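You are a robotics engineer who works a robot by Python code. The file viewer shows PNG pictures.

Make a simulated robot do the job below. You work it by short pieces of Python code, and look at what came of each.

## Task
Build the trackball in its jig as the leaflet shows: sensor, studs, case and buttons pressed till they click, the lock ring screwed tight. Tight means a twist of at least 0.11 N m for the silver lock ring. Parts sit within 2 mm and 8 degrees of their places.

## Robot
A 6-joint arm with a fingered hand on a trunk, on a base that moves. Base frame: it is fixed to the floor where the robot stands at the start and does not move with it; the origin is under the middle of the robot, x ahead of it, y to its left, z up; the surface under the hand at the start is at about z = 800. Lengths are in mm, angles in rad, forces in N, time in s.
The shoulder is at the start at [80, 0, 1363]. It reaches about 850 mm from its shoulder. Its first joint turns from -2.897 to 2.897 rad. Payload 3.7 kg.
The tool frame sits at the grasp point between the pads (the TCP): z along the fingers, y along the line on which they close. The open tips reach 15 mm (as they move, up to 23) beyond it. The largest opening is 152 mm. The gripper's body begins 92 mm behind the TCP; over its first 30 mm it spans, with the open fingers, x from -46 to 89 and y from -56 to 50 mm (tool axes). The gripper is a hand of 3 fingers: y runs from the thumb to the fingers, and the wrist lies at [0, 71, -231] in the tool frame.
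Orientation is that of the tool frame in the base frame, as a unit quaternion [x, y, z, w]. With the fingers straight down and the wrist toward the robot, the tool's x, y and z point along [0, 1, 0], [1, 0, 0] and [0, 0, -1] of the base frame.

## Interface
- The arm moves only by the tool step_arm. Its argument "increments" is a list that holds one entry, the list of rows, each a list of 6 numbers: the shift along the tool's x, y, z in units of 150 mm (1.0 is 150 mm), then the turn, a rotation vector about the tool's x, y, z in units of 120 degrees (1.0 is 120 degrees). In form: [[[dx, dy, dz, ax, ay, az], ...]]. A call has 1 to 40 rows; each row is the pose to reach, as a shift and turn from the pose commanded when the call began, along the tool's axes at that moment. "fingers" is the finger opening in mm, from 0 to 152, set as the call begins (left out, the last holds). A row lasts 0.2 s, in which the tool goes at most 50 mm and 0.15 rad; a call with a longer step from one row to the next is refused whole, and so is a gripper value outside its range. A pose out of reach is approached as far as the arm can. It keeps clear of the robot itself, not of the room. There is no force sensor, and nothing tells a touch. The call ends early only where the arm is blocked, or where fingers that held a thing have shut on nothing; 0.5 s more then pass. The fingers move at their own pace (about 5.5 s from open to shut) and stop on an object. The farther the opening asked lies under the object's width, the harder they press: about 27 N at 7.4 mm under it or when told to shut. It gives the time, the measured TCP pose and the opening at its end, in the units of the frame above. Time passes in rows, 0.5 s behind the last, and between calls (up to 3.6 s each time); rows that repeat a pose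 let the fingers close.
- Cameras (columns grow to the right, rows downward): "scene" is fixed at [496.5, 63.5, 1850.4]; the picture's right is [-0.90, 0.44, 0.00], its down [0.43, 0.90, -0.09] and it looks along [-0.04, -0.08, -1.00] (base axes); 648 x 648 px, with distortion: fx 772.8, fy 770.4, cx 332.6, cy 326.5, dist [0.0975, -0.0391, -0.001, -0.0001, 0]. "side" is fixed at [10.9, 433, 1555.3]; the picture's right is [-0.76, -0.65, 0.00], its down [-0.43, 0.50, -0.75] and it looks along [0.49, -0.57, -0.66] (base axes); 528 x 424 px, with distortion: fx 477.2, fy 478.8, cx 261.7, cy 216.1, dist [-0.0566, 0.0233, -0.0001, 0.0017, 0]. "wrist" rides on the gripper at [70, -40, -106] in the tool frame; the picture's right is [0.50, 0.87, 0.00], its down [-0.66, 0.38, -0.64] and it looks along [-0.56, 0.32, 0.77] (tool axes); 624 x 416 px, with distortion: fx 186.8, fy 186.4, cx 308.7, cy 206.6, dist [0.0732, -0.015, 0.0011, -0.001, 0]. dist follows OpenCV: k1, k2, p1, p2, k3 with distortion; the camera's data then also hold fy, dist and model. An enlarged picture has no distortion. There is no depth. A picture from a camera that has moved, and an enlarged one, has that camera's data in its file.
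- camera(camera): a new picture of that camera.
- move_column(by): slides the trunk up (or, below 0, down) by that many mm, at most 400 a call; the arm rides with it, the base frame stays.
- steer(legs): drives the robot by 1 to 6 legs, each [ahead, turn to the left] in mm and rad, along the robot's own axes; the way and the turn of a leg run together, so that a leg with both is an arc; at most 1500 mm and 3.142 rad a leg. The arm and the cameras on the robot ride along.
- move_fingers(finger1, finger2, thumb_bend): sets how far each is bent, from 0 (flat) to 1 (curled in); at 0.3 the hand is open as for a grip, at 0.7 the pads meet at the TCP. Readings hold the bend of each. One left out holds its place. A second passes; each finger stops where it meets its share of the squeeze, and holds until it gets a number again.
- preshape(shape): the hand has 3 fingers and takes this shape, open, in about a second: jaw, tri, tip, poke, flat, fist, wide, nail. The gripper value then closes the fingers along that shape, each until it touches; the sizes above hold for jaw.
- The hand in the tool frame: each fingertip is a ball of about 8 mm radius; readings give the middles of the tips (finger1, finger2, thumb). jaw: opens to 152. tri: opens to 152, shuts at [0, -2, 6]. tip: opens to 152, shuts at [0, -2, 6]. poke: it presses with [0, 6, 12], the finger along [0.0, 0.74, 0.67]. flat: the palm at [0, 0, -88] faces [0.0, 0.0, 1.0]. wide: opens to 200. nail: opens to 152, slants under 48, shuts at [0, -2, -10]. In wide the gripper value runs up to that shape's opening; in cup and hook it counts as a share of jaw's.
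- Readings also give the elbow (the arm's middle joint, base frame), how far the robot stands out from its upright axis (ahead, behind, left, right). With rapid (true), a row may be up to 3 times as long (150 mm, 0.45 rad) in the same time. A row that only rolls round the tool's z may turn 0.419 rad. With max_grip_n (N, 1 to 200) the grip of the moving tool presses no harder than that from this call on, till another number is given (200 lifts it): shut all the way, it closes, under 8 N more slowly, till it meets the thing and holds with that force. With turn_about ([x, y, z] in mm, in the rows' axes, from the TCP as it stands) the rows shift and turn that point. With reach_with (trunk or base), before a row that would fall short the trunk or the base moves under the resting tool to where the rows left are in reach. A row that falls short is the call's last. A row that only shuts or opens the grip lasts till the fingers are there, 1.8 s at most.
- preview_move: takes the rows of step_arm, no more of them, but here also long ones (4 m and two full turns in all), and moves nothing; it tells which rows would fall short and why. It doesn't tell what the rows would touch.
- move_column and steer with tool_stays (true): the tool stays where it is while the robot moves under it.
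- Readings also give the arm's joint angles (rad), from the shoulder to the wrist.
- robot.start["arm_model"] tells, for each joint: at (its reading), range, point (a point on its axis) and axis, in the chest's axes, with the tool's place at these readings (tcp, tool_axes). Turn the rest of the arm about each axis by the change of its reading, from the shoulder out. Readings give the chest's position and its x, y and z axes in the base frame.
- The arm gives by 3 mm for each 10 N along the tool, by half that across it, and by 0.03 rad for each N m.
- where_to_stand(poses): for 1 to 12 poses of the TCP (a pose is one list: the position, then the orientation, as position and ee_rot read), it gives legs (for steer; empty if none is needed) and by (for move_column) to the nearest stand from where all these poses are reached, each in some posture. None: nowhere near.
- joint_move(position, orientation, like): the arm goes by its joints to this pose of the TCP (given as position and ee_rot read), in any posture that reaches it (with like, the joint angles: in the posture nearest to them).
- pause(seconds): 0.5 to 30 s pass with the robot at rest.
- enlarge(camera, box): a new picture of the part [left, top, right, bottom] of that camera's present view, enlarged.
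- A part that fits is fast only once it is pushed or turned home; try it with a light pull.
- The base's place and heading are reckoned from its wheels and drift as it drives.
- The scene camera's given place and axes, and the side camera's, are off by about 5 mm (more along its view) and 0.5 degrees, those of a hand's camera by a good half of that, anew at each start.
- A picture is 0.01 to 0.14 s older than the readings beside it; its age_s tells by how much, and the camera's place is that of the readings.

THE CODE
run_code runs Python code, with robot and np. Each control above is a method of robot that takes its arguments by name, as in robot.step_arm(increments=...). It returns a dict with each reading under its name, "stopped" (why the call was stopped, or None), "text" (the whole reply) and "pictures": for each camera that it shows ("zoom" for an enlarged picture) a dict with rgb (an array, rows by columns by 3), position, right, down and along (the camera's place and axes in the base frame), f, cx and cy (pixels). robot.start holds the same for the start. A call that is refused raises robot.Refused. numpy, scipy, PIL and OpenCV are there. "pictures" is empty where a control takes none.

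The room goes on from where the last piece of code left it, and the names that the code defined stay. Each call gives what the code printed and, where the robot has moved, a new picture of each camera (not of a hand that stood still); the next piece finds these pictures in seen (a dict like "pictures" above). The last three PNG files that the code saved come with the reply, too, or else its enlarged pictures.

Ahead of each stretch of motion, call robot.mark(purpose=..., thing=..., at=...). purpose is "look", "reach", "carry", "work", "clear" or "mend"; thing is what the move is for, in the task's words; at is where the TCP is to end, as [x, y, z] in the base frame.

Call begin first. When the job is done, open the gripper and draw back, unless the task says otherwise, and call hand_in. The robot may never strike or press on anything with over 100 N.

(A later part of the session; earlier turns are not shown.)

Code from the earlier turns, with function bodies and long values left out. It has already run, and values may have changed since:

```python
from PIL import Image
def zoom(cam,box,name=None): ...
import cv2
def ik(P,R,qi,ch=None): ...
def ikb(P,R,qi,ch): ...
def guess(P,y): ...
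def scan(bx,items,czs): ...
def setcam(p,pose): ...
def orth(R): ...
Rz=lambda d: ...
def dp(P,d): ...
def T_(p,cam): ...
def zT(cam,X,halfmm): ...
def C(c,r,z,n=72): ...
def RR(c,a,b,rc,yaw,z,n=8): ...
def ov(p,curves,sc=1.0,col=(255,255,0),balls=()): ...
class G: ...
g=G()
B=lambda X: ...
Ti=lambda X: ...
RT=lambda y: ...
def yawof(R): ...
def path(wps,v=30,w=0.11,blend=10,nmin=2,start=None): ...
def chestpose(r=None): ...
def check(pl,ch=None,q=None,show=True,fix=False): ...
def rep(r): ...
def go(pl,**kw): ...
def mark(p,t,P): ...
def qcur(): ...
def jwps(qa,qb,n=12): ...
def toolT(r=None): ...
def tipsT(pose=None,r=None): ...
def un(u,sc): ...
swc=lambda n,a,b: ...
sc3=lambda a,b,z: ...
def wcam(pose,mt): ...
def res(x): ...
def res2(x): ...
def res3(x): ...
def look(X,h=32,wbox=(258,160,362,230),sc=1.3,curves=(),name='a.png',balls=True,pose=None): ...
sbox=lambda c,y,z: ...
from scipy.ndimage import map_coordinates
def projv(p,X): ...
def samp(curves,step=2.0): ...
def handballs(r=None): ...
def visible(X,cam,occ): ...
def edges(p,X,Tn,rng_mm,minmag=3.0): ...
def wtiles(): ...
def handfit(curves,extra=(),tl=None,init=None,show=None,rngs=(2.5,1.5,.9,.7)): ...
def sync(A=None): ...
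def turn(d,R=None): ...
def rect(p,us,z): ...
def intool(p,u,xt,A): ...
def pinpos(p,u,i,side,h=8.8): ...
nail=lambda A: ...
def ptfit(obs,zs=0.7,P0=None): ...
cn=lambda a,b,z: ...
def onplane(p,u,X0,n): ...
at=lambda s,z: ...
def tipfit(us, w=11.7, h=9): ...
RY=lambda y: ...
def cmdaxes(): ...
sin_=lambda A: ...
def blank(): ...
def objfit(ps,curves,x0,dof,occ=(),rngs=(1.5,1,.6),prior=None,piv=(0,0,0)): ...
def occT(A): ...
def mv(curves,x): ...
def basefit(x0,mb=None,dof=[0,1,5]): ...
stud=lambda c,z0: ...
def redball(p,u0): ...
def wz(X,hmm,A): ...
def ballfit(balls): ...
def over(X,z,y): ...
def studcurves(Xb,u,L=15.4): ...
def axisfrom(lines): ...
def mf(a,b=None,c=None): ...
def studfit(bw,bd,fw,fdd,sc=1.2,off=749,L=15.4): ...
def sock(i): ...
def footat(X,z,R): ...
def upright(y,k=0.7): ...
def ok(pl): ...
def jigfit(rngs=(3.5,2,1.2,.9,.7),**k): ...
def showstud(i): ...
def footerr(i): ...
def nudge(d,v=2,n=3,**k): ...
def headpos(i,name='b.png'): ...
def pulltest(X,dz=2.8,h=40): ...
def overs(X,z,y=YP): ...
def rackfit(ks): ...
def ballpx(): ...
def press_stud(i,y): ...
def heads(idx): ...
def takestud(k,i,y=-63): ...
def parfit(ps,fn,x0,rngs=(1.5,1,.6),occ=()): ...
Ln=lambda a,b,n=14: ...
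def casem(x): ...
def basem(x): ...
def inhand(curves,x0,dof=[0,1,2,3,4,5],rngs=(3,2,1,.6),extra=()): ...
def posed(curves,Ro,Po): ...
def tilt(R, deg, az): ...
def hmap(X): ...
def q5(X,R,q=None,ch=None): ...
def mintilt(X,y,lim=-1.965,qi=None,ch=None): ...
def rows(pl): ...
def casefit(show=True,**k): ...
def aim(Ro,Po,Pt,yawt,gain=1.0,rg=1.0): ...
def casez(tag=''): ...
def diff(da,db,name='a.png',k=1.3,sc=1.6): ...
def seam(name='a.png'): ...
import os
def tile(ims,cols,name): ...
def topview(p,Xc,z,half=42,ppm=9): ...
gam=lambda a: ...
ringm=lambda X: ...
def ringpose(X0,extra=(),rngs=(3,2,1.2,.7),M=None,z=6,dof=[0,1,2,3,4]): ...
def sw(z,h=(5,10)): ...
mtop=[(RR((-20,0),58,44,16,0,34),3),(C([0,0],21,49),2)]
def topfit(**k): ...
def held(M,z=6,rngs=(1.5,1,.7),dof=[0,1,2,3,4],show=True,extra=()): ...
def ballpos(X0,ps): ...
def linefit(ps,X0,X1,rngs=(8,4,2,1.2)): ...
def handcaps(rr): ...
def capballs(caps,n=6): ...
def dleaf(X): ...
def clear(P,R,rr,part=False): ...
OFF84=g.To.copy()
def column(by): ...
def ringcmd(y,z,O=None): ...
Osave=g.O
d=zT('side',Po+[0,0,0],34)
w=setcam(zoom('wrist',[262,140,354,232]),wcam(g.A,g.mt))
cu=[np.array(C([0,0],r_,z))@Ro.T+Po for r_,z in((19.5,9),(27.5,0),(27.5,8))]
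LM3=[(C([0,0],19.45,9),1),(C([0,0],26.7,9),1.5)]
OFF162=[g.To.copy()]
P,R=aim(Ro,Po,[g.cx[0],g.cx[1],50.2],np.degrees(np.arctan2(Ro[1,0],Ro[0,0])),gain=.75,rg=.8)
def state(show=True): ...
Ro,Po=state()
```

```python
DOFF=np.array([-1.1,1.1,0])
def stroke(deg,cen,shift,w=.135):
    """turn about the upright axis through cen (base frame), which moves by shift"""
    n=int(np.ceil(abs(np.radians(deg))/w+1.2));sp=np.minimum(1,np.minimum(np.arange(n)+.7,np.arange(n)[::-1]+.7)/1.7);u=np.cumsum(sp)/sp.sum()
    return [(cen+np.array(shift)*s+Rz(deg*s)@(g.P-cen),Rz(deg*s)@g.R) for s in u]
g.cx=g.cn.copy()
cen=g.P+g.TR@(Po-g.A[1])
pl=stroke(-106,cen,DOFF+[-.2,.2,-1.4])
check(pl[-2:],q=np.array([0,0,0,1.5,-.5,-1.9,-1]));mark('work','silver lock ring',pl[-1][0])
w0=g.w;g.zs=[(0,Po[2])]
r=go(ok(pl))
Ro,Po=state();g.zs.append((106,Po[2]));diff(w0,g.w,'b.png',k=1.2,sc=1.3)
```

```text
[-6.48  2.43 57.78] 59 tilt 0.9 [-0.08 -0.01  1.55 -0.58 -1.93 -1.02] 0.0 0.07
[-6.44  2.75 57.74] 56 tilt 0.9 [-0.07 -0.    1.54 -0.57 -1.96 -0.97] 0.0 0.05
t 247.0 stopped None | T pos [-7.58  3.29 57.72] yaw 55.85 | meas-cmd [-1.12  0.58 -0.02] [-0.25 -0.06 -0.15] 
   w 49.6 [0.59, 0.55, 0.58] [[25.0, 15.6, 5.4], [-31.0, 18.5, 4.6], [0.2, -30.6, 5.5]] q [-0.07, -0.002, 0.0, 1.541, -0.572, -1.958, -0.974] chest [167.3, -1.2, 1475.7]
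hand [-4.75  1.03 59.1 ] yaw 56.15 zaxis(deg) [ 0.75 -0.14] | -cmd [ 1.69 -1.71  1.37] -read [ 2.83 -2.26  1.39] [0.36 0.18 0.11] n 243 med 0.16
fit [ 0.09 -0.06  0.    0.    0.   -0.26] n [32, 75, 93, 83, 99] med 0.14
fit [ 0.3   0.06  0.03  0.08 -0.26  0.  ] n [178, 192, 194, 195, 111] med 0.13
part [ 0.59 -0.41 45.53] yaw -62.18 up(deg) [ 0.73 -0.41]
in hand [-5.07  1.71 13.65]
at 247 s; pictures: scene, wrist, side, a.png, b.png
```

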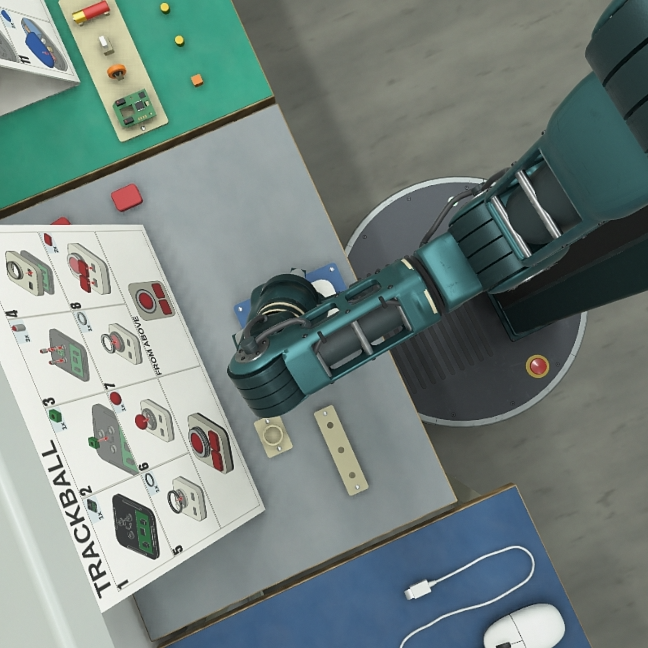

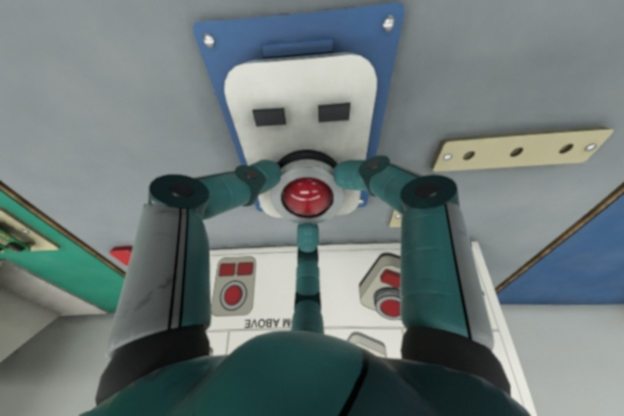

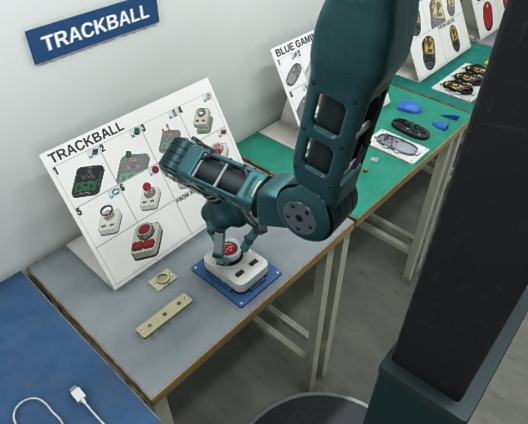

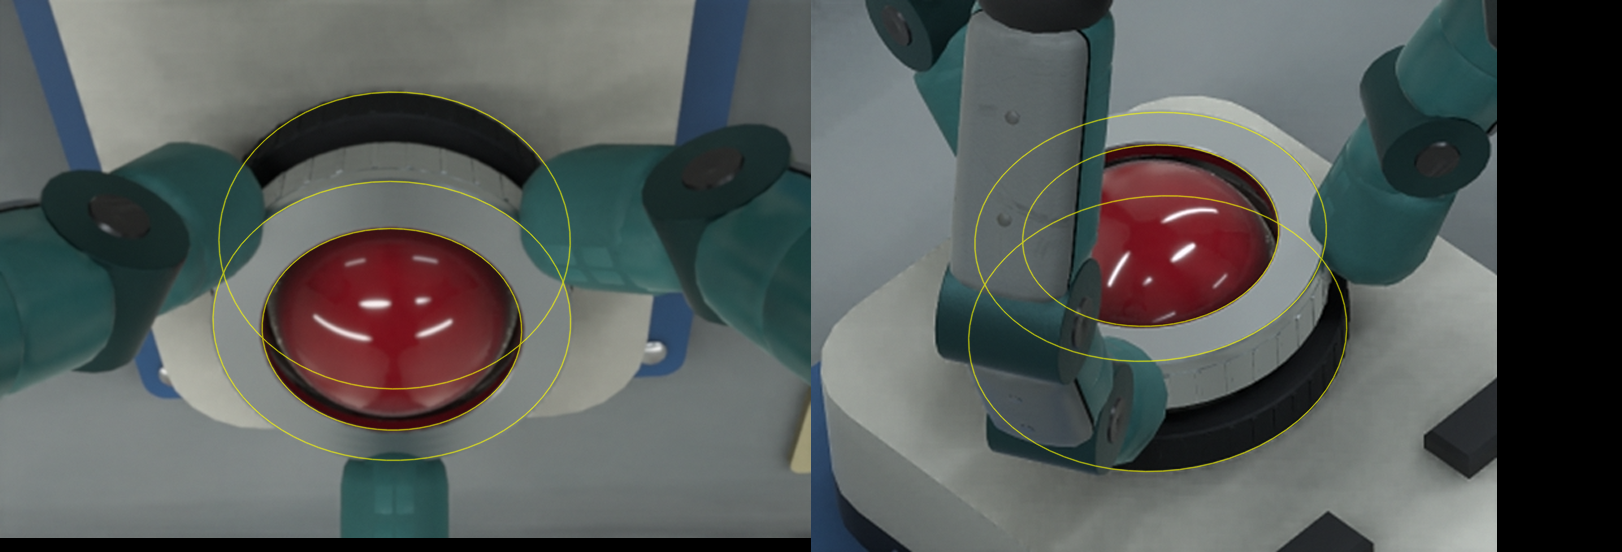

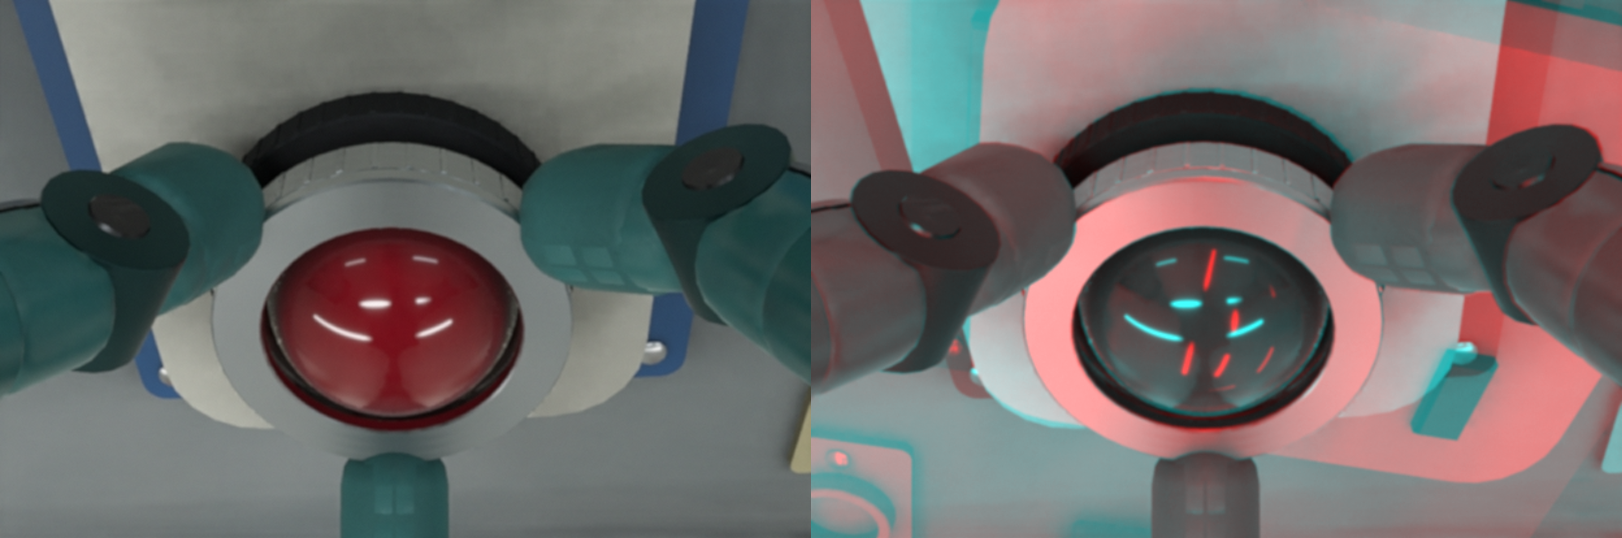

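```python
def ringz(z0):
    d=zT('side',np.array([-20,0,25.]),75);x=objfit([d],mv(mtop[:1],np.zeros(6)),g.cx,[0,1,5],occT(g.A),rngs=(1.5,1,.6))
    d=zT('side',np.array([0,0,48.]),36);y=objfit([d],LM3[:1],np.r_[x[:2],z0,0,0,0],[2],occT(g.A),rngs=(1.2,.7,.5));g.dz=d;g.cs=x
    return y[2]
print('z',ringz(46))
OFF55=g.P-g.TR@g.A[1];OFF55[2]=802.6
O162=np.array([510.6,-43.4,802.6])
ZG=55.3
def centre(off,z=ZG):return off+g.TR@np.array([0.1,-0.2,z])
pl=[(g.P,g.R)]+path([(centre(OFF55,ZG+1),RT(75)),(centre(O162),RT(163))],v=5,w=.135,blend=1)
r=go(ok(pl),fingers=63)
topfit();print('z',ringz(46))
look(np.array([0,0,48.]),h=42,wbox=(230,130,390,240),pose=(g.A[1],g.A[0]))
```

```text
fit [0.37 0.17 0.   0.   0.   0.03] n [100] med 0.09
fit [ 0.37  0.17 46.06  0.    0.    0.  ] n [66] med 0.06
z 46.06469060791473
t 251.5 stopped None | T pos [-0.19  1.06 54.12] yaw 162.98 | meas-cmd [-0.29  1.   -0.6 ] [-0.28 -0.2  -0.02] 
   w 63.1 [0.54, 0.53, 0.53] [[34.2, 19.2, 6.0], [-34.8, 19.9, 6.1], [0.1, -39.5, 6.6]] q [0.087, -0.288, 0.0, 1.799, -0.215, -0.836, -2.812] chest [167.6, -1.0, 1475.6]
hand [ 0.74 -0.54 55.53] yaw 163.29 zaxis(deg) [ 0.12 -0.12] | -cmd [ 0.61 -0.61  0.81] -read [ 0.94 -1.6   1.41] [0.15 0.09 0.11] n 209 med 0.15
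fit [0.37 0.13 0.   0.   0.   0.02] n [94] med 0.08
fit [ 0.37  0.13 46.03  0.    0.    0.  ] n [116] med 0.05
z 46.027474138869685
at 252 s; pictures: scene, wrist, side, a.png
```

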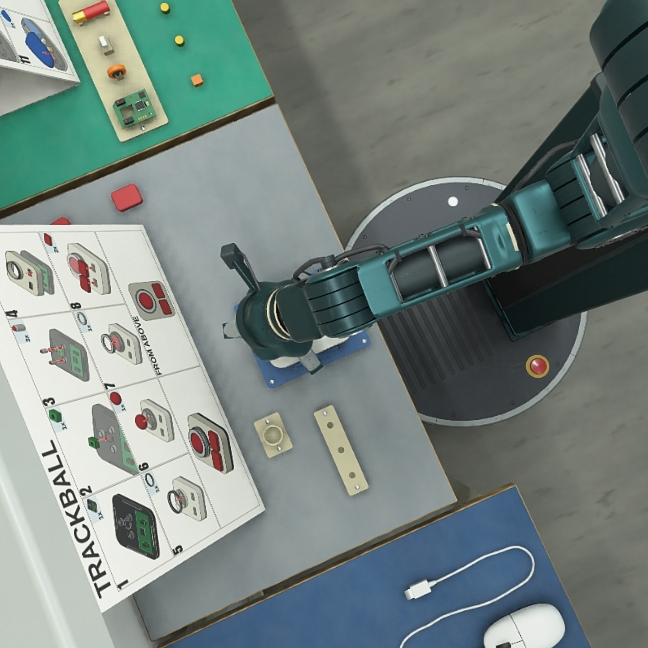

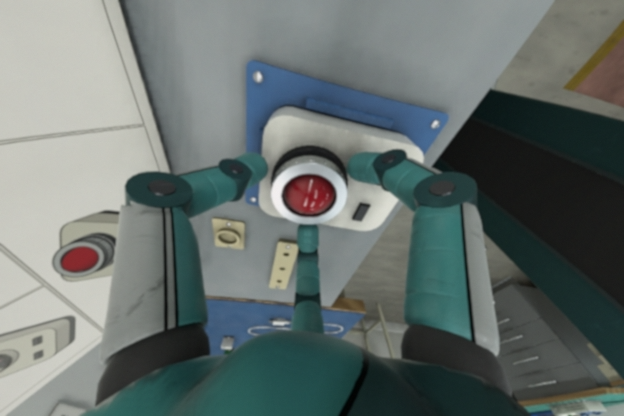

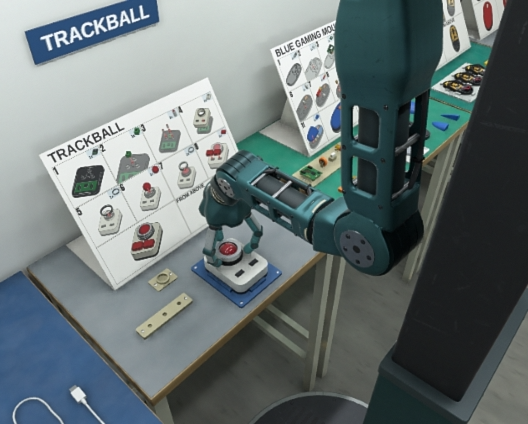

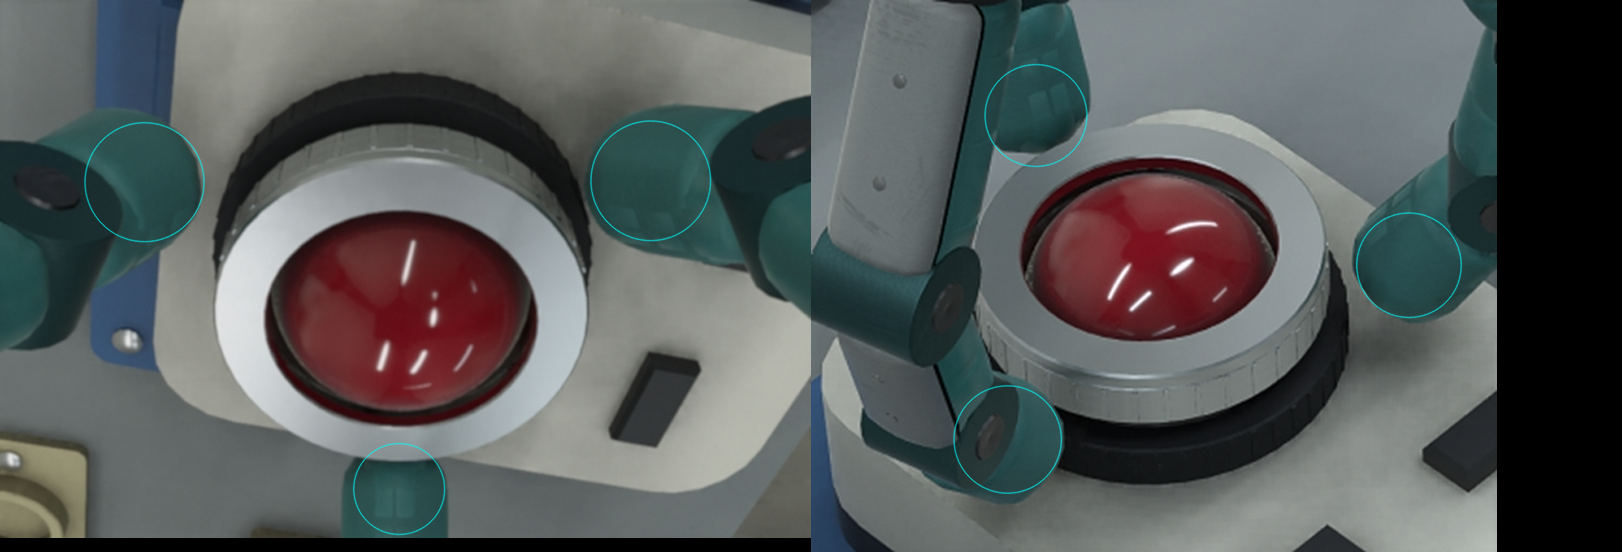

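```python
O162=O162+[-.3,.2,0];print(OFF55,O162)
def knurl(w,Po,Rh,z=4.0):
    """grey values round the ring's side, by azimuth in the hand"""
    t=np.radians(np.arange(-32,32,.1));a=np.arctan2(Rh[1,1],Rh[0,1])+np.radians(120)+t;im=cv2.cvtColor(w['rgb'],cv2.COLOR_RGB2GRAY).astype(float);o=[]
    for zz in np.linspace(9,-1,41):
        u=projv(w,np.c_[Po[0]+27.3*np.cos(a),Po[1]+27.3*np.sin(a),0*a+Po[2]+zz])[0];o.append(map_coordinates(im,[u[:,1],u[:,0]],order=1))
    return np.array(o)
def screw(F=6,deg=108,dz=-.6):
    mark('work','silver lock ring',centre(OFF55))
    go([(g.P,g.R)],fingers=40,max_grip_n=F);w0=zoom('wrist',[262,140,354,202])
    sh=(centre(OFF55,ZG+dz)-g.P)*deg/108
    r=go(ok(stroke(-deg,g.P,sh)));w1=zoom('wrist',[262,140,354,202])
    topfit();z=ringz(g.zs[-1][1]-.4);g.zs.append((g.zs[-1][0]+deg,z));print(np.round(g.zs,2).tolist())
    tile([ov(w0,[],1.3),ov(w1,[],1.3)],2,'a.png')
g.zs[-1]=(106,46.03)
screw()
```

```text
[508.92 -41.89 802.6 ] [510.3 -43.2 802.6]
t 252.6 stopped None | T pos [-0.3   1.26 54.12] yaw 162.88 | meas-cmd [-0.39  1.2  -0.6 ] [-0.12 -0.23 -0.12] 
   w 50.6 [0.57, 0.57, 0.57] [[28.4, 17.0, 6.6], [-28.7, 17.4, 5.7], [-0.2, -31.9, 5.0]] q [0.087, -0.288, 0.0, 1.799, -0.215, -0.838, -2.81] chest [167.3, -0.9, 1475.6]
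t 256.2 stopped None | T pos [-1.95  2.7  54.32] yaw 54.9 | meas-cmd [-0.32  1.19  0.2 ] [ 0.04 -0.25 -0.1 ] 
   w 51.8 [0.57, 0.57, 0.56] [[28.2, 15.9, 6.1], [-28.7, 17.4, 5.7], [0.8, -32.9, 4.4]] q [-0.056, 0.024, 0.0, 1.499, -0.559, -1.955, -0.965] chest [167.4, -1.5, 1475.6]
hand [ 0.57  0.42 55.27] yaw 55.05 zaxis(deg) [0.07 0.44] | -cmd [ 2.16 -1.1   1.15] -read [ 2.52 -2.28  0.95] [ 0.39  0.18 -0.05] n 219 med 0.19
fit [0.85 0.15 0.   0.   0.   0.05] n [97] med 0.11
fit [ 0.85  0.15 45.48  0.    0.    0.  ] n [75] med 0.05
[[0.0, 46.95], [106.0, 46.03], [214.0, 45.48]]
at 256 s; pictures: scene, wrist, side, a.png
```

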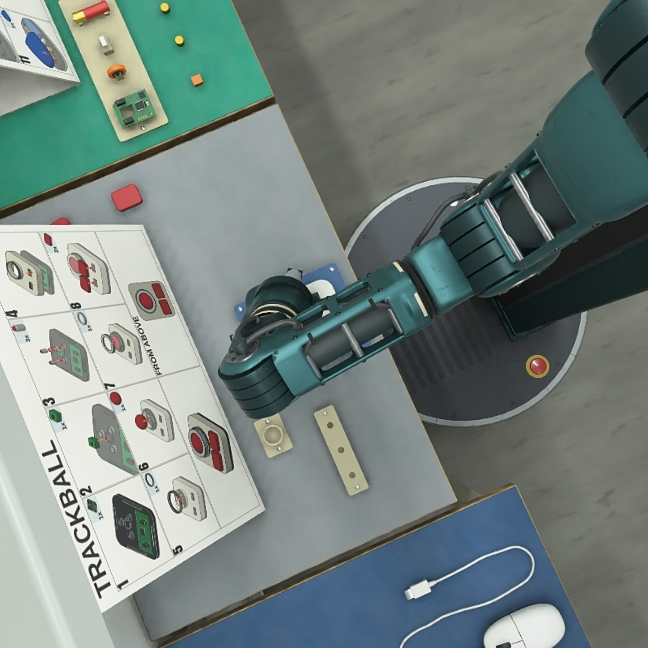

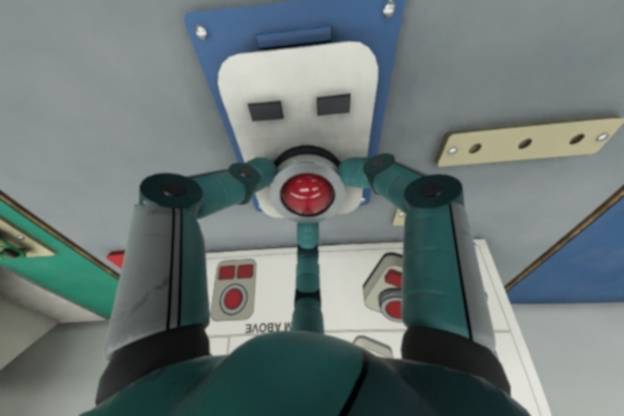

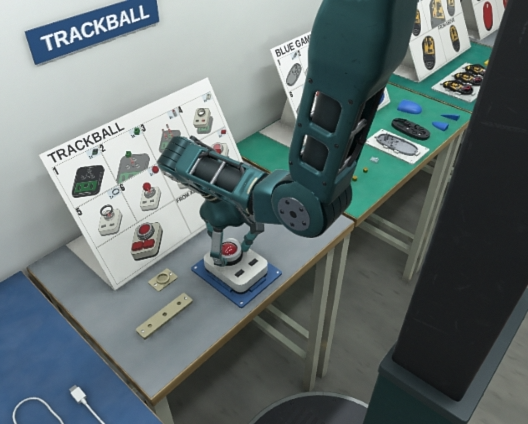

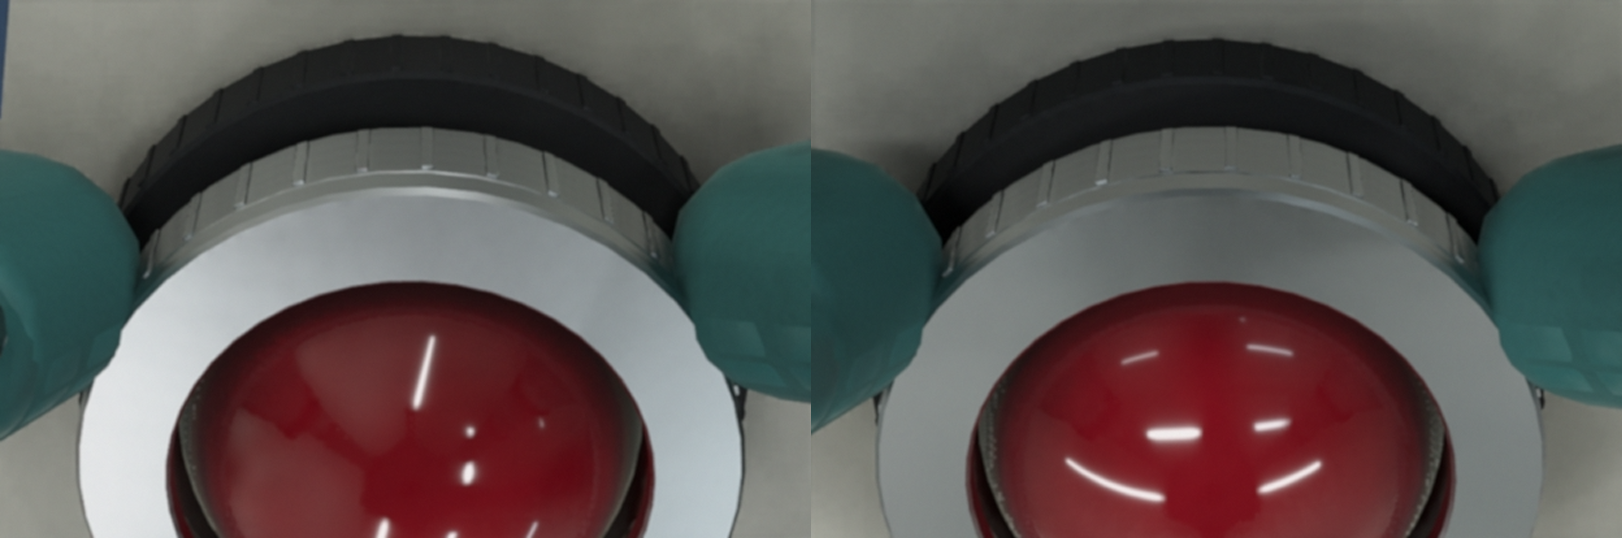

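```python
def windback():
    sh=centre(O162)-g.P;deg=163-yawof(g.R)
    try:go(ok([(g.P,g.R)]+stroke(deg,g.P,sh,w=.3)),fingers=61)
    except robot.Refused as e:
        print('refused',e);go(ok([(g.P,g.R)]+stroke(deg,g.P,sh)),fingers=61)
g.cx=np.array([.4,-.1,0,0,0,0.]);OFF55=OFF55+[-.3,-.3,0]
for k in range(2):
    windback();screw();Image.open('a.png').save('k%d.png'%k)
    if g.zs[-2][1]-g.zs[-1][1]<.42:break
os.remove('a.png')
```

```text
t 259.5 stopped None | T pos [ 0.39  1.48 54.72] yaw 163.14 | meas-cmd [0.61 1.2  0.  ] [ 0.04 -0.25  0.14] 
   w 60.9 [0.54, 0.54, 0.54] [[33.2, 18.6, 5.9], [-33.1, 19.4, 6.6], [-0.6, -38.4, 6.1]] q [0.093, -0.286, 0.0, 1.799, -0.204, -0.836, -2.82] chest [167.6, -1.0, 1475.6]
t 260.7 stopped None | T pos [-0.31  1.56 53.62] yaw 162.98 | meas-cmd [-0.09  1.3  -1.1 ] [-0.03 -0.16 -0.02] 
   w 51.4 [0.58, 0.57, 0.57] [[29.1, 15.6, 4.9], [-28.5, 16.8, 6.7], [0.5, -32.0, 5.1]] q [0.091, -0.288, 0.0, 1.798, -0.208, -0.836, -2.817] chest [167.4, -0.9, 1475.6]
t 264.2 stopped None | T pos [-1.    1.23 53.02] yaw 55.12 | meas-cmd [ 0.88 -0.01 -1.1 ] [-0.11  0.04  0.12] 
   w 50.9 [0.57, 0.57, 0.57] [[28.2, 15.8, 5.9], [-28.5, 16.8, 6.7], [0.5, -32.0, 5.1]] q [-0.056, 0.028, 0.0, 1.492, -0.562, -1.955, -0.97] chest [167.6, -1.0, 1475.7]
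hand [ 0.31  0.34 55.09] yaw 55.26 zaxis(deg) [-0.12  0.1 ] | -cmd [ 2.19 -0.87  0.98] -read [ 1.31 -0.89  2.08] [ 0.21  0.09 -0.06] n 217 med 0.1
fit [0.73 0.11 0.   0.   0.   0.  ] n [99] med 0.1
fit [ 0.73  0.11 44.89  0.    0.    0.  ] n [75] med 0.05
[[0.0, 46.95], [106.0, 46.03], [214.0, 45.48], [322.0, 44.89]]
t 267.2 stopped None | T pos [ 0.86  2.3  54.32] yaw 163.04 | meas-cmd [ 1.11  2.   -0.4 ] [-0.05 -0.32  0.04] 
   w 60.7 [0.54, 0.54, 0.54] [[32.7, 18.7, 6.2], [-33.1, 19.1, 6.1], [-0.4, -39.3, 6.1]] q [0.086, -0.29, 0.0, 1.801, -0.209, -0.834, -2.812] chest [167.5, -1.0, 1475.6]
t 268.3 stopped None | T pos [ 0.57  2.09 54.12] yaw 162.98 | meas-cmd [ 0.81  1.8  -0.6 ] [ 0.04 -0.25 -0.02] 
   w 47.6 [0.57, 0.57, 0.58] [[28.3, 17.0, 6.6], [-28.1, 16.0, 5.9], [-0.6, -31.8, 5.7]] q [0.087, -0.29, 0.0, 1.799, -0.211, -0.834, -2.81] chest [167.5, -1.1, 1475.6]
t 272.0 stopped None | T pos [-1.38  0.72 55.12] yaw 54.76 | meas-cmd [ 0.48 -0.51  1.  ] [ 0.15  0.07 -0.24] 
   w 47.8 [0.57, 0.57, 0.58] [[28.3, 17.0, 6.6], [-28.1, 16.0, 5.9], [-0.6, -31.8, 5.7]] q [-0.056, 0.028, 0.0, 1.494, -0.559, -1.958, -0.967] chest [168.2, -2.1, 1475.9]
hand [-0.21  0.59 55.43] yaw 54.94 zaxis(deg) [-0.01  0.28] | -cmd [ 1.67 -0.61  1.31] -read [ 1.17 -0.12  0.31] [ 0.14 -0.07 -0.02] n 190 med 0.08
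fit [0.07 0.21 0.   0.   0.   0.06] n [97] med 0.12
fit [ 0.07  0.21 44.3   0.    0.    0.  ] n [77] med 0.05
[[0.0, 46.95], [106.0, 46.03], [214.0, 45.48], [322.0, 44.89], [430.0, 44.3]]
at 272 s; pictures: scene, wrist, side, k0.png, k1.png
```

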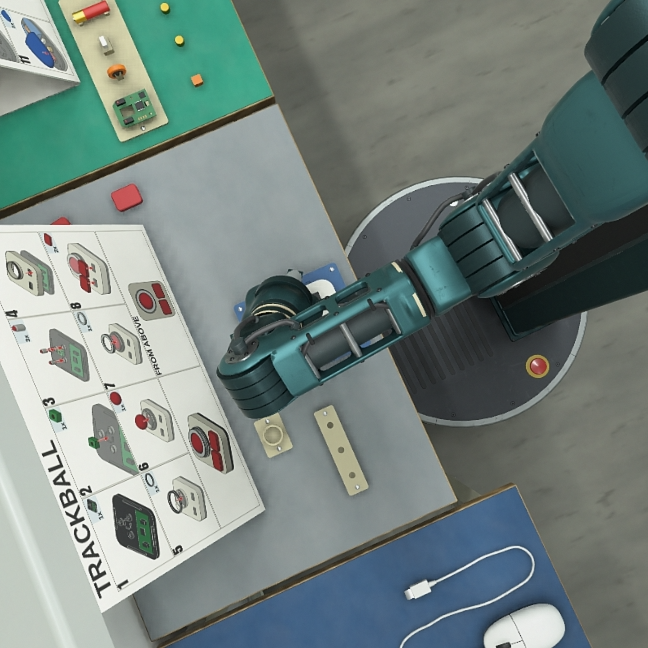

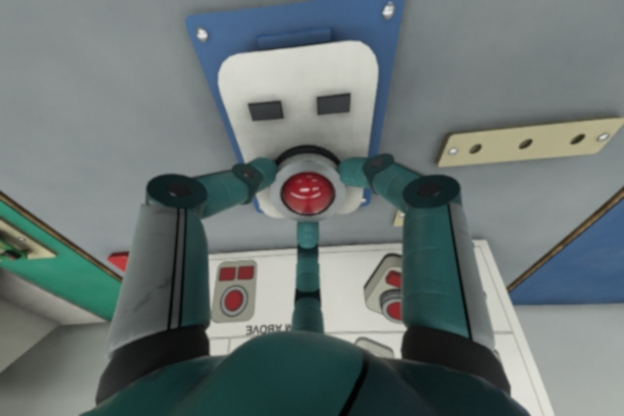

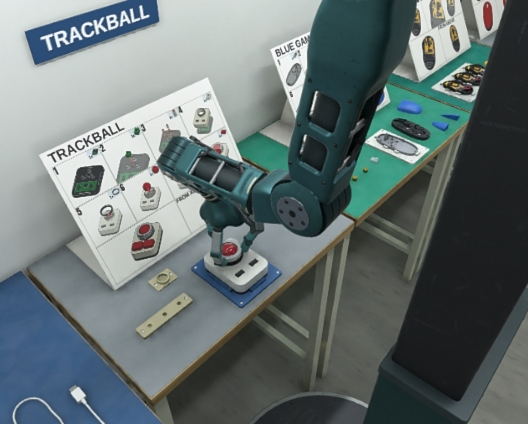

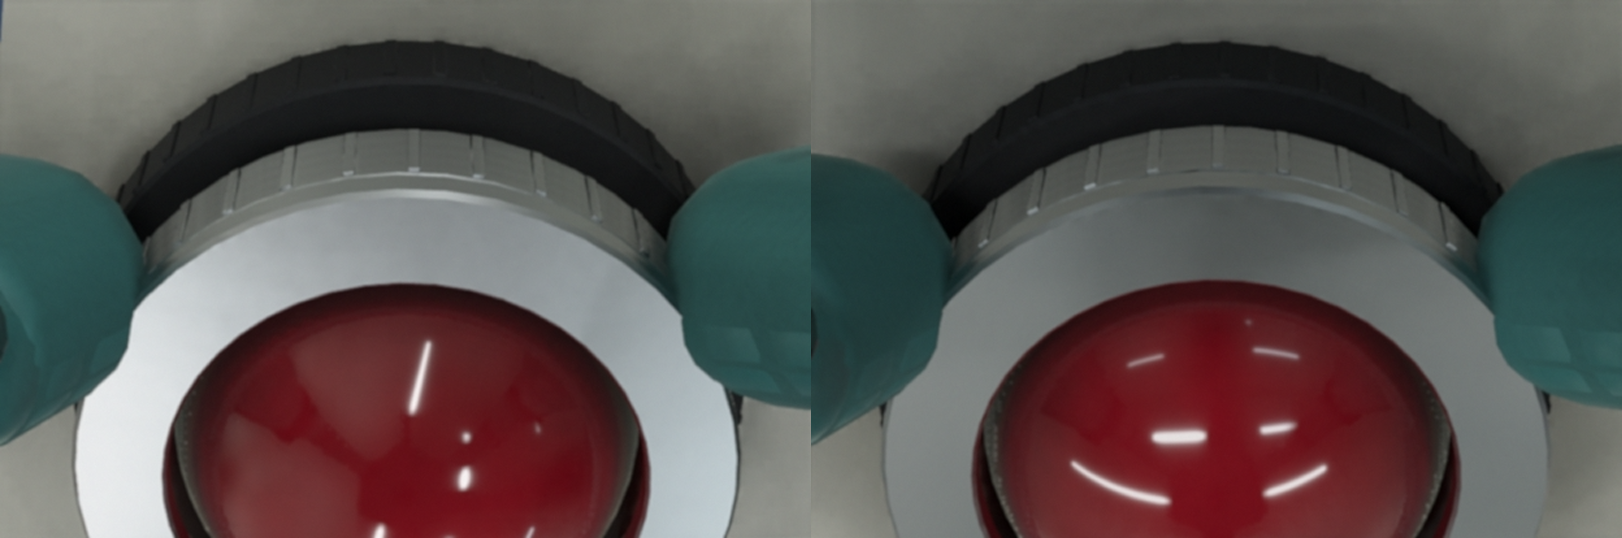

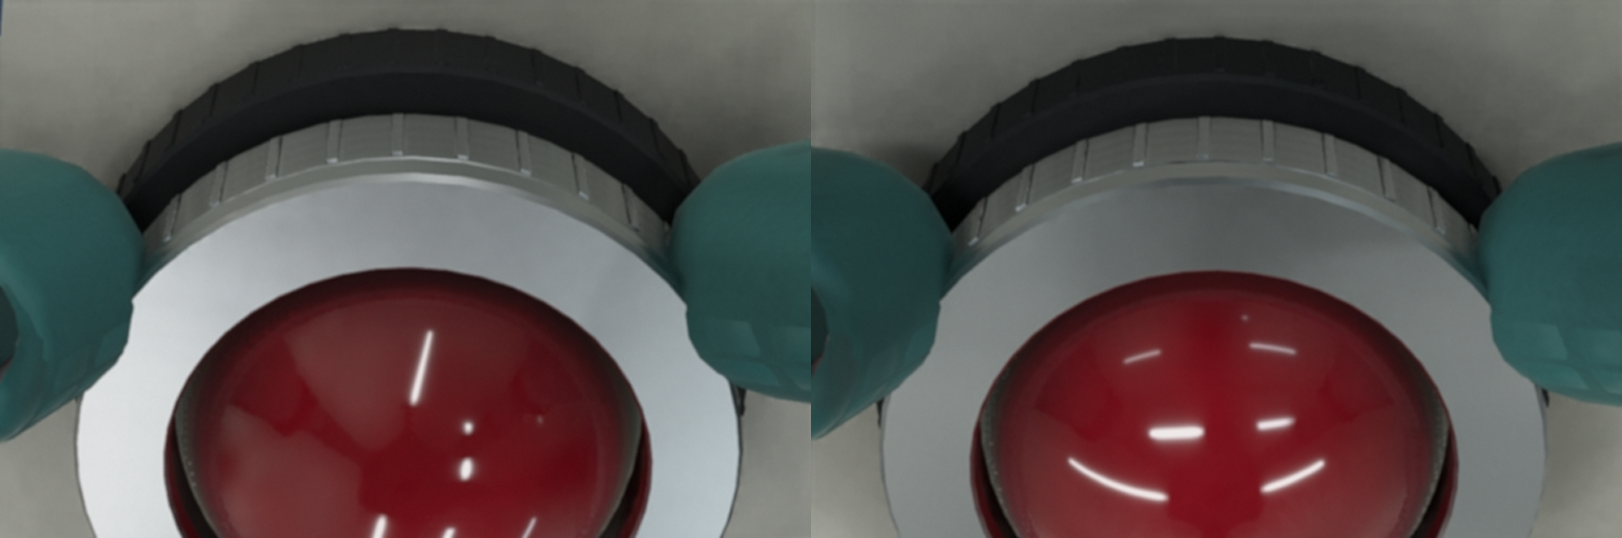

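```python
ZG=54.5
for k in range(2):
    windback();screw();Image.open('a.png').save('k%d.png'%k);ZG=54.1
    if g.zs[-2][1]-g.zs[-1][1]<.5:break
os.remove('a.png')
```

```text
t 275.2 stopped None | T pos [ 1.25  2.71 55.82] yaw 162.82 | meas-cmd [1.51 2.4  1.1 ] [-0.21 -0.29 -0.18] 
   w 59.8 [0.54, 0.54, 0.55] [[33.4, 19.5, 6.1], [-34.2, 19.2, 5.8], [-0.3, -39.4, 7.1]] q [0.082, -0.284, 0.0, 1.798, -0.22, -0.84, -2.801] chest [167.9, -0.8, 1474.8]
t 276.3 stopped None | T pos [-0.37  0.45 54.92] yaw 162.72 | meas-cmd [-0.19  0.2   0.2 ] [-0.12 -0.23 -0.28] 
   w 48.8 [0.57, 0.57, 0.58] [[29.4, 17.0, 6.7], [-28.6, 16.6, 6.4], [0.1, -31.1, 5.7]] q [0.082, -0.286, 0.0, 1.798, -0.222, -0.84, -2.798] chest [167.9, -0.9, 1474.8]
t 280.0 stopped None | T pos [-1.36  0.02 54.42] yaw 55.01 | meas-cmd [ 0.48 -1.21  1.1 ] [-0.18 -0.18  0.01] 
   w 49.3 [0.57, 0.57, 0.57] [[29.4, 17.0, 6.7], [-28.6, 16.6, 6.4], [0.2, -31.5, 5.9]] q [-0.052, 0.026, 0.0, 1.496, -0.562, -1.953, -0.97] chest [167.7, -0.9, 1474.8]
hand [-0.64 -0.07 55.4 ] yaw 55.17 zaxis(deg) [0.28 0.05] | -cmd [ 1.24 -1.27  2.08] -read [ 0.72 -0.09  0.98] [ 0.22 -0.09 -0.04] n 190 med 0.09
fit [0.06 0.19 0.   0.   0.   0.06] n [98] med 0.08
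fit [ 0.06  0.19 43.7   0.    0.    0.  ] n [75] med 0.05
[[0.0, 46.95], [106.0, 46.03], [214.0, 45.48], [322.0, 44.89], [430.0, 44.3], [538.0, 43.7]]
t 283.1 stopped None | T pos [ 1.34  0.32 56.12] yaw 162.88 | meas-cmd [1.51 0.   1.4 ] [-0.37 -0.27 -0.12] 
   w 60.3 [0.54, 0.54, 0.54] [[32.8, 19.2, 6.5], [-34.0, 18.8, 6.7], [0.3, -39.0, 6.4]] q [0.086, -0.288, 0.0, 1.801, -0.22, -0.836, -2.805] chest [167.8, -0.8, 1474.8]
t 284.1 stopped None | T pos [ 1.03  0.4  55.72] yaw 162.72 | meas-cmd [1.21 0.1  1.  ] [-0.28 -0.2  -0.28] 
   w 47.5 [0.57, 0.57, 0.58] [[28.7, 15.4, 5.9], [-28.8, 17.4, 6.3], [-0.4, -30.9, 6.3]] q [0.086, -0.288, 0.0, 1.799, -0.22, -0.836, -2.803] chest [167.9, -0.6, 1474.8]
t 287.8 stopped None | T pos [-1.8   1.2  54.42] yaw 54.76 | meas-cmd [ 0.08 -0.01  1.5 ] [-0.04 -0.11 -0.24] 
   w 49.4 [0.58, 0.57, 0.57] [[27.9, 15.9, 5.6], [-28.8, 17.4, 6.3], [0.3, -32.0, 5.1]] q [-0.058, 0.026, 0.0, 1.494, -0.559, -1.955, -0.96] chest [166.3, -2.0, 1474.7]
hand [-0.8   0.6  54.78] yaw 54.93 zaxis(deg) [0.17 0.08] | -cmd [ 1.08 -0.6   1.86] -read [ 1.   -0.6   0.36] [ 0.11 -0.06 -0.03] n 196 med 0.08
fit [0.06 0.19 0.   0.   0.   0.05] n [95] med 0.09
fit [ 0.06  0.19 43.1   0.    0.    0.  ] n [75] med 0.07
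[[0.0, 46.95], [106.0, 46.03], [214.0, 45.48], [322.0, 44.89], [430.0, 44.3], [538.0, 43.7], [646.0, 43.1]]
at 288 s; pictures: scene, wrist, side, k0.png, k1.png
```

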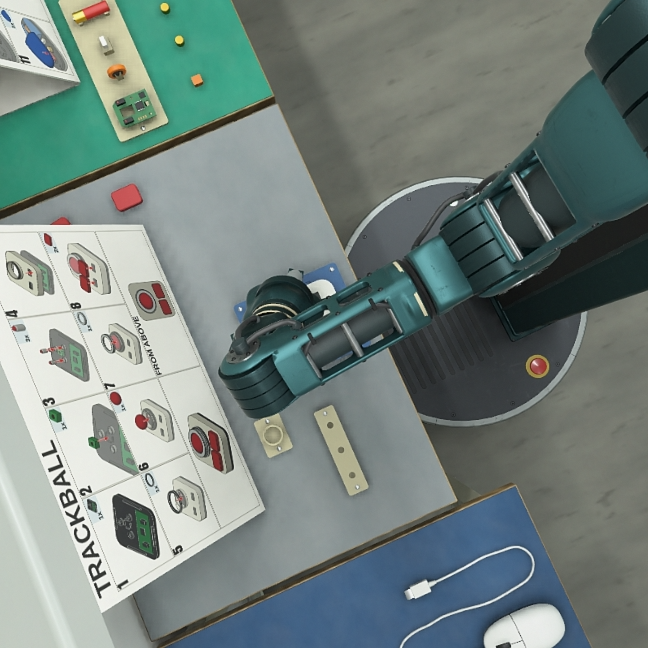

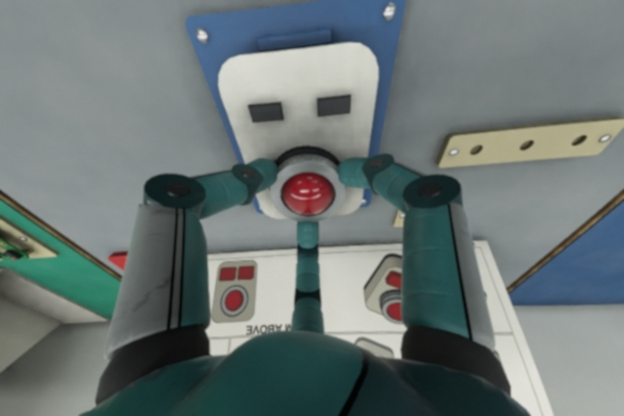

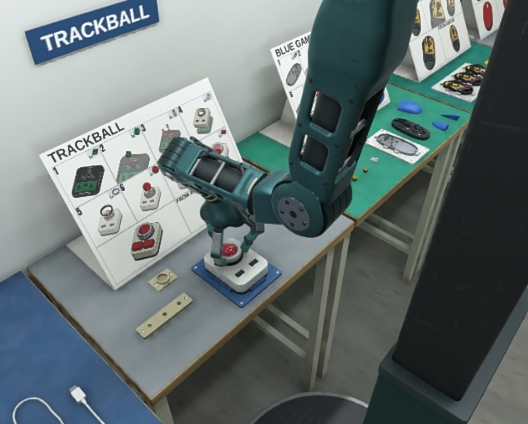

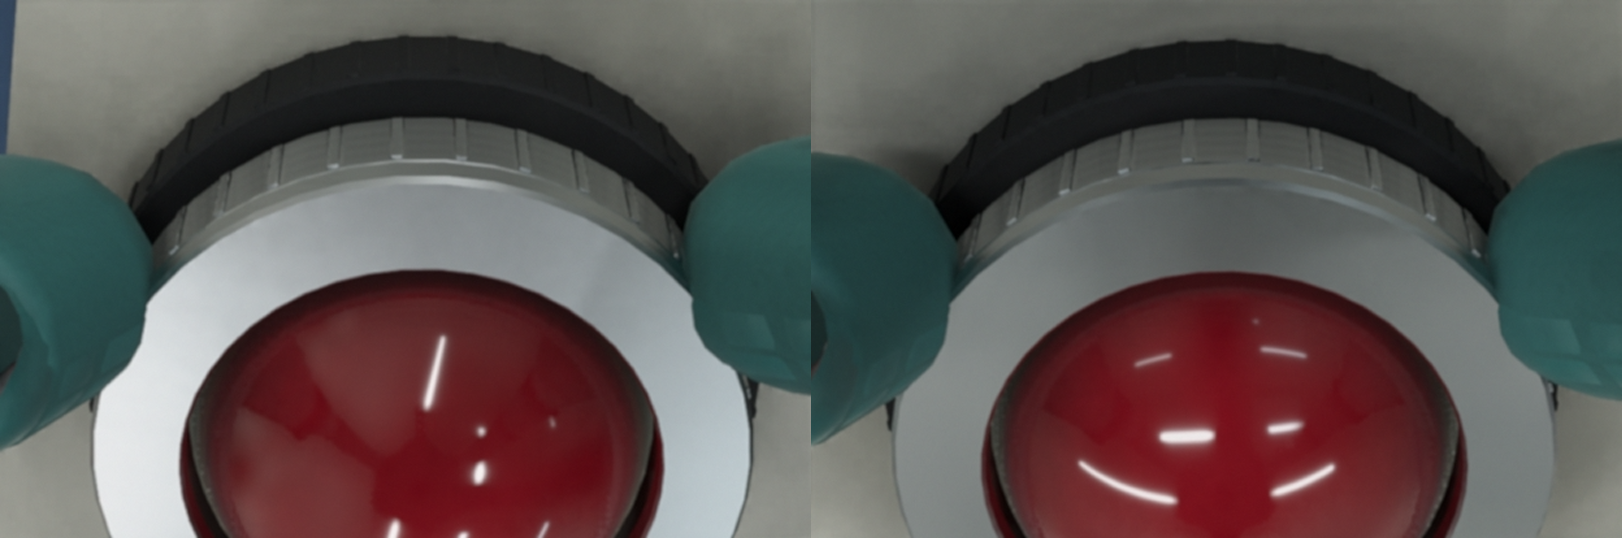

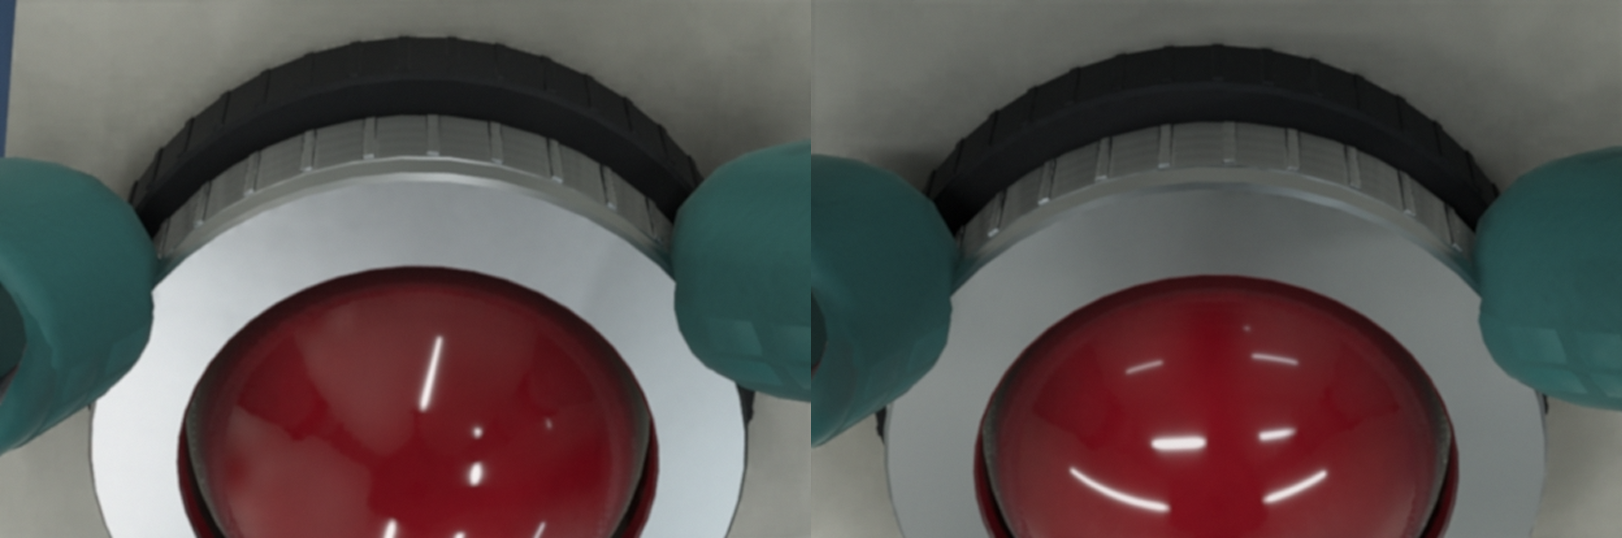

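```python
ZG=53.6
def centre(off,z=None):return off+g.TR@np.array([0.1,-0.2,ZG if z is None else z])
OFF55=OFF55+[.4,0,0]
windback();screw(F=7,dz=-.5)
```

```text
t 291.9 stopped None | T pos [-1.71  1.4  52.52] yaw 162.88 | meas-cmd [-1.49  1.2  -0.5 ] [ 0.03  0.16 -0.12] 
   w 60.1 [0.54, 0.54, 0.54] [[33.1, 19.2, 5.8], [-33.3, 19.1, 5.6], [-0.2, -38.2, 6.0]] q [0.086, -0.288, 0.0, 1.794, -0.215, -0.836, -2.806] chest [168.1, -0.3, 1475.3]
t 293.5 stopped None | T pos [-1.15 -0.08 51.92] yaw 162.82 | meas-cmd [-0.99 -0.3  -1.1 ] [-0.07  0.09 -0.18] 
   w 50.2 [0.57, 0.57, 0.57] [[28.9, 17.1, 6.2], [-28.9, 17.9, 5.4], [0.4, -33.0, 6.9]] q [0.087, -0.284, 0.0, 1.792, -0.213, -0.838, -2.81] chest [168.2, -0.3, 1475.3]
t 297.2 stopped None | T pos [-1.67  3.11 53.22] yaw 55.63 | meas-cmd [-0.12  1.89  0.7 ] [0.04 0.11 0.63] 
   w 50.2 [0.58, 0.57, 0.57] [[27.1, 15.9, 6.0], [-28.9, 17.9, 5.4], [0.0, -33.1, 6.6]] q [-0.058, 0.028, 0.0, 1.489, -0.562, -1.948, -0.972] chest [168.1, -0.4, 1475.3]
hand [ 0.34  1.36 54.13] yaw 55.74 zaxis(deg) [-0.05  0.07] | -cmd [1.82 0.14 1.61] -read [ 2.   -1.75  0.91] [ 0.04 -0.06 -0.09] n 206 med 0.12
fit [ 0.3  -0.49  0.    0.    0.   -0.72] n [97] med 0.08
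fit [ 0.3  -0.49 42.7   0.    0.    0.  ] n [77] med 0.09
[[0.0, 46.95], [106.0, 46.03], [214.0, 45.48], [322.0, 44.89], [430.0, 44.3], [538.0, 43.7], [646.0, 43.1], [754.0, 42.7]]
at 297 s; pictures: scene, wrist, side, a.png
```

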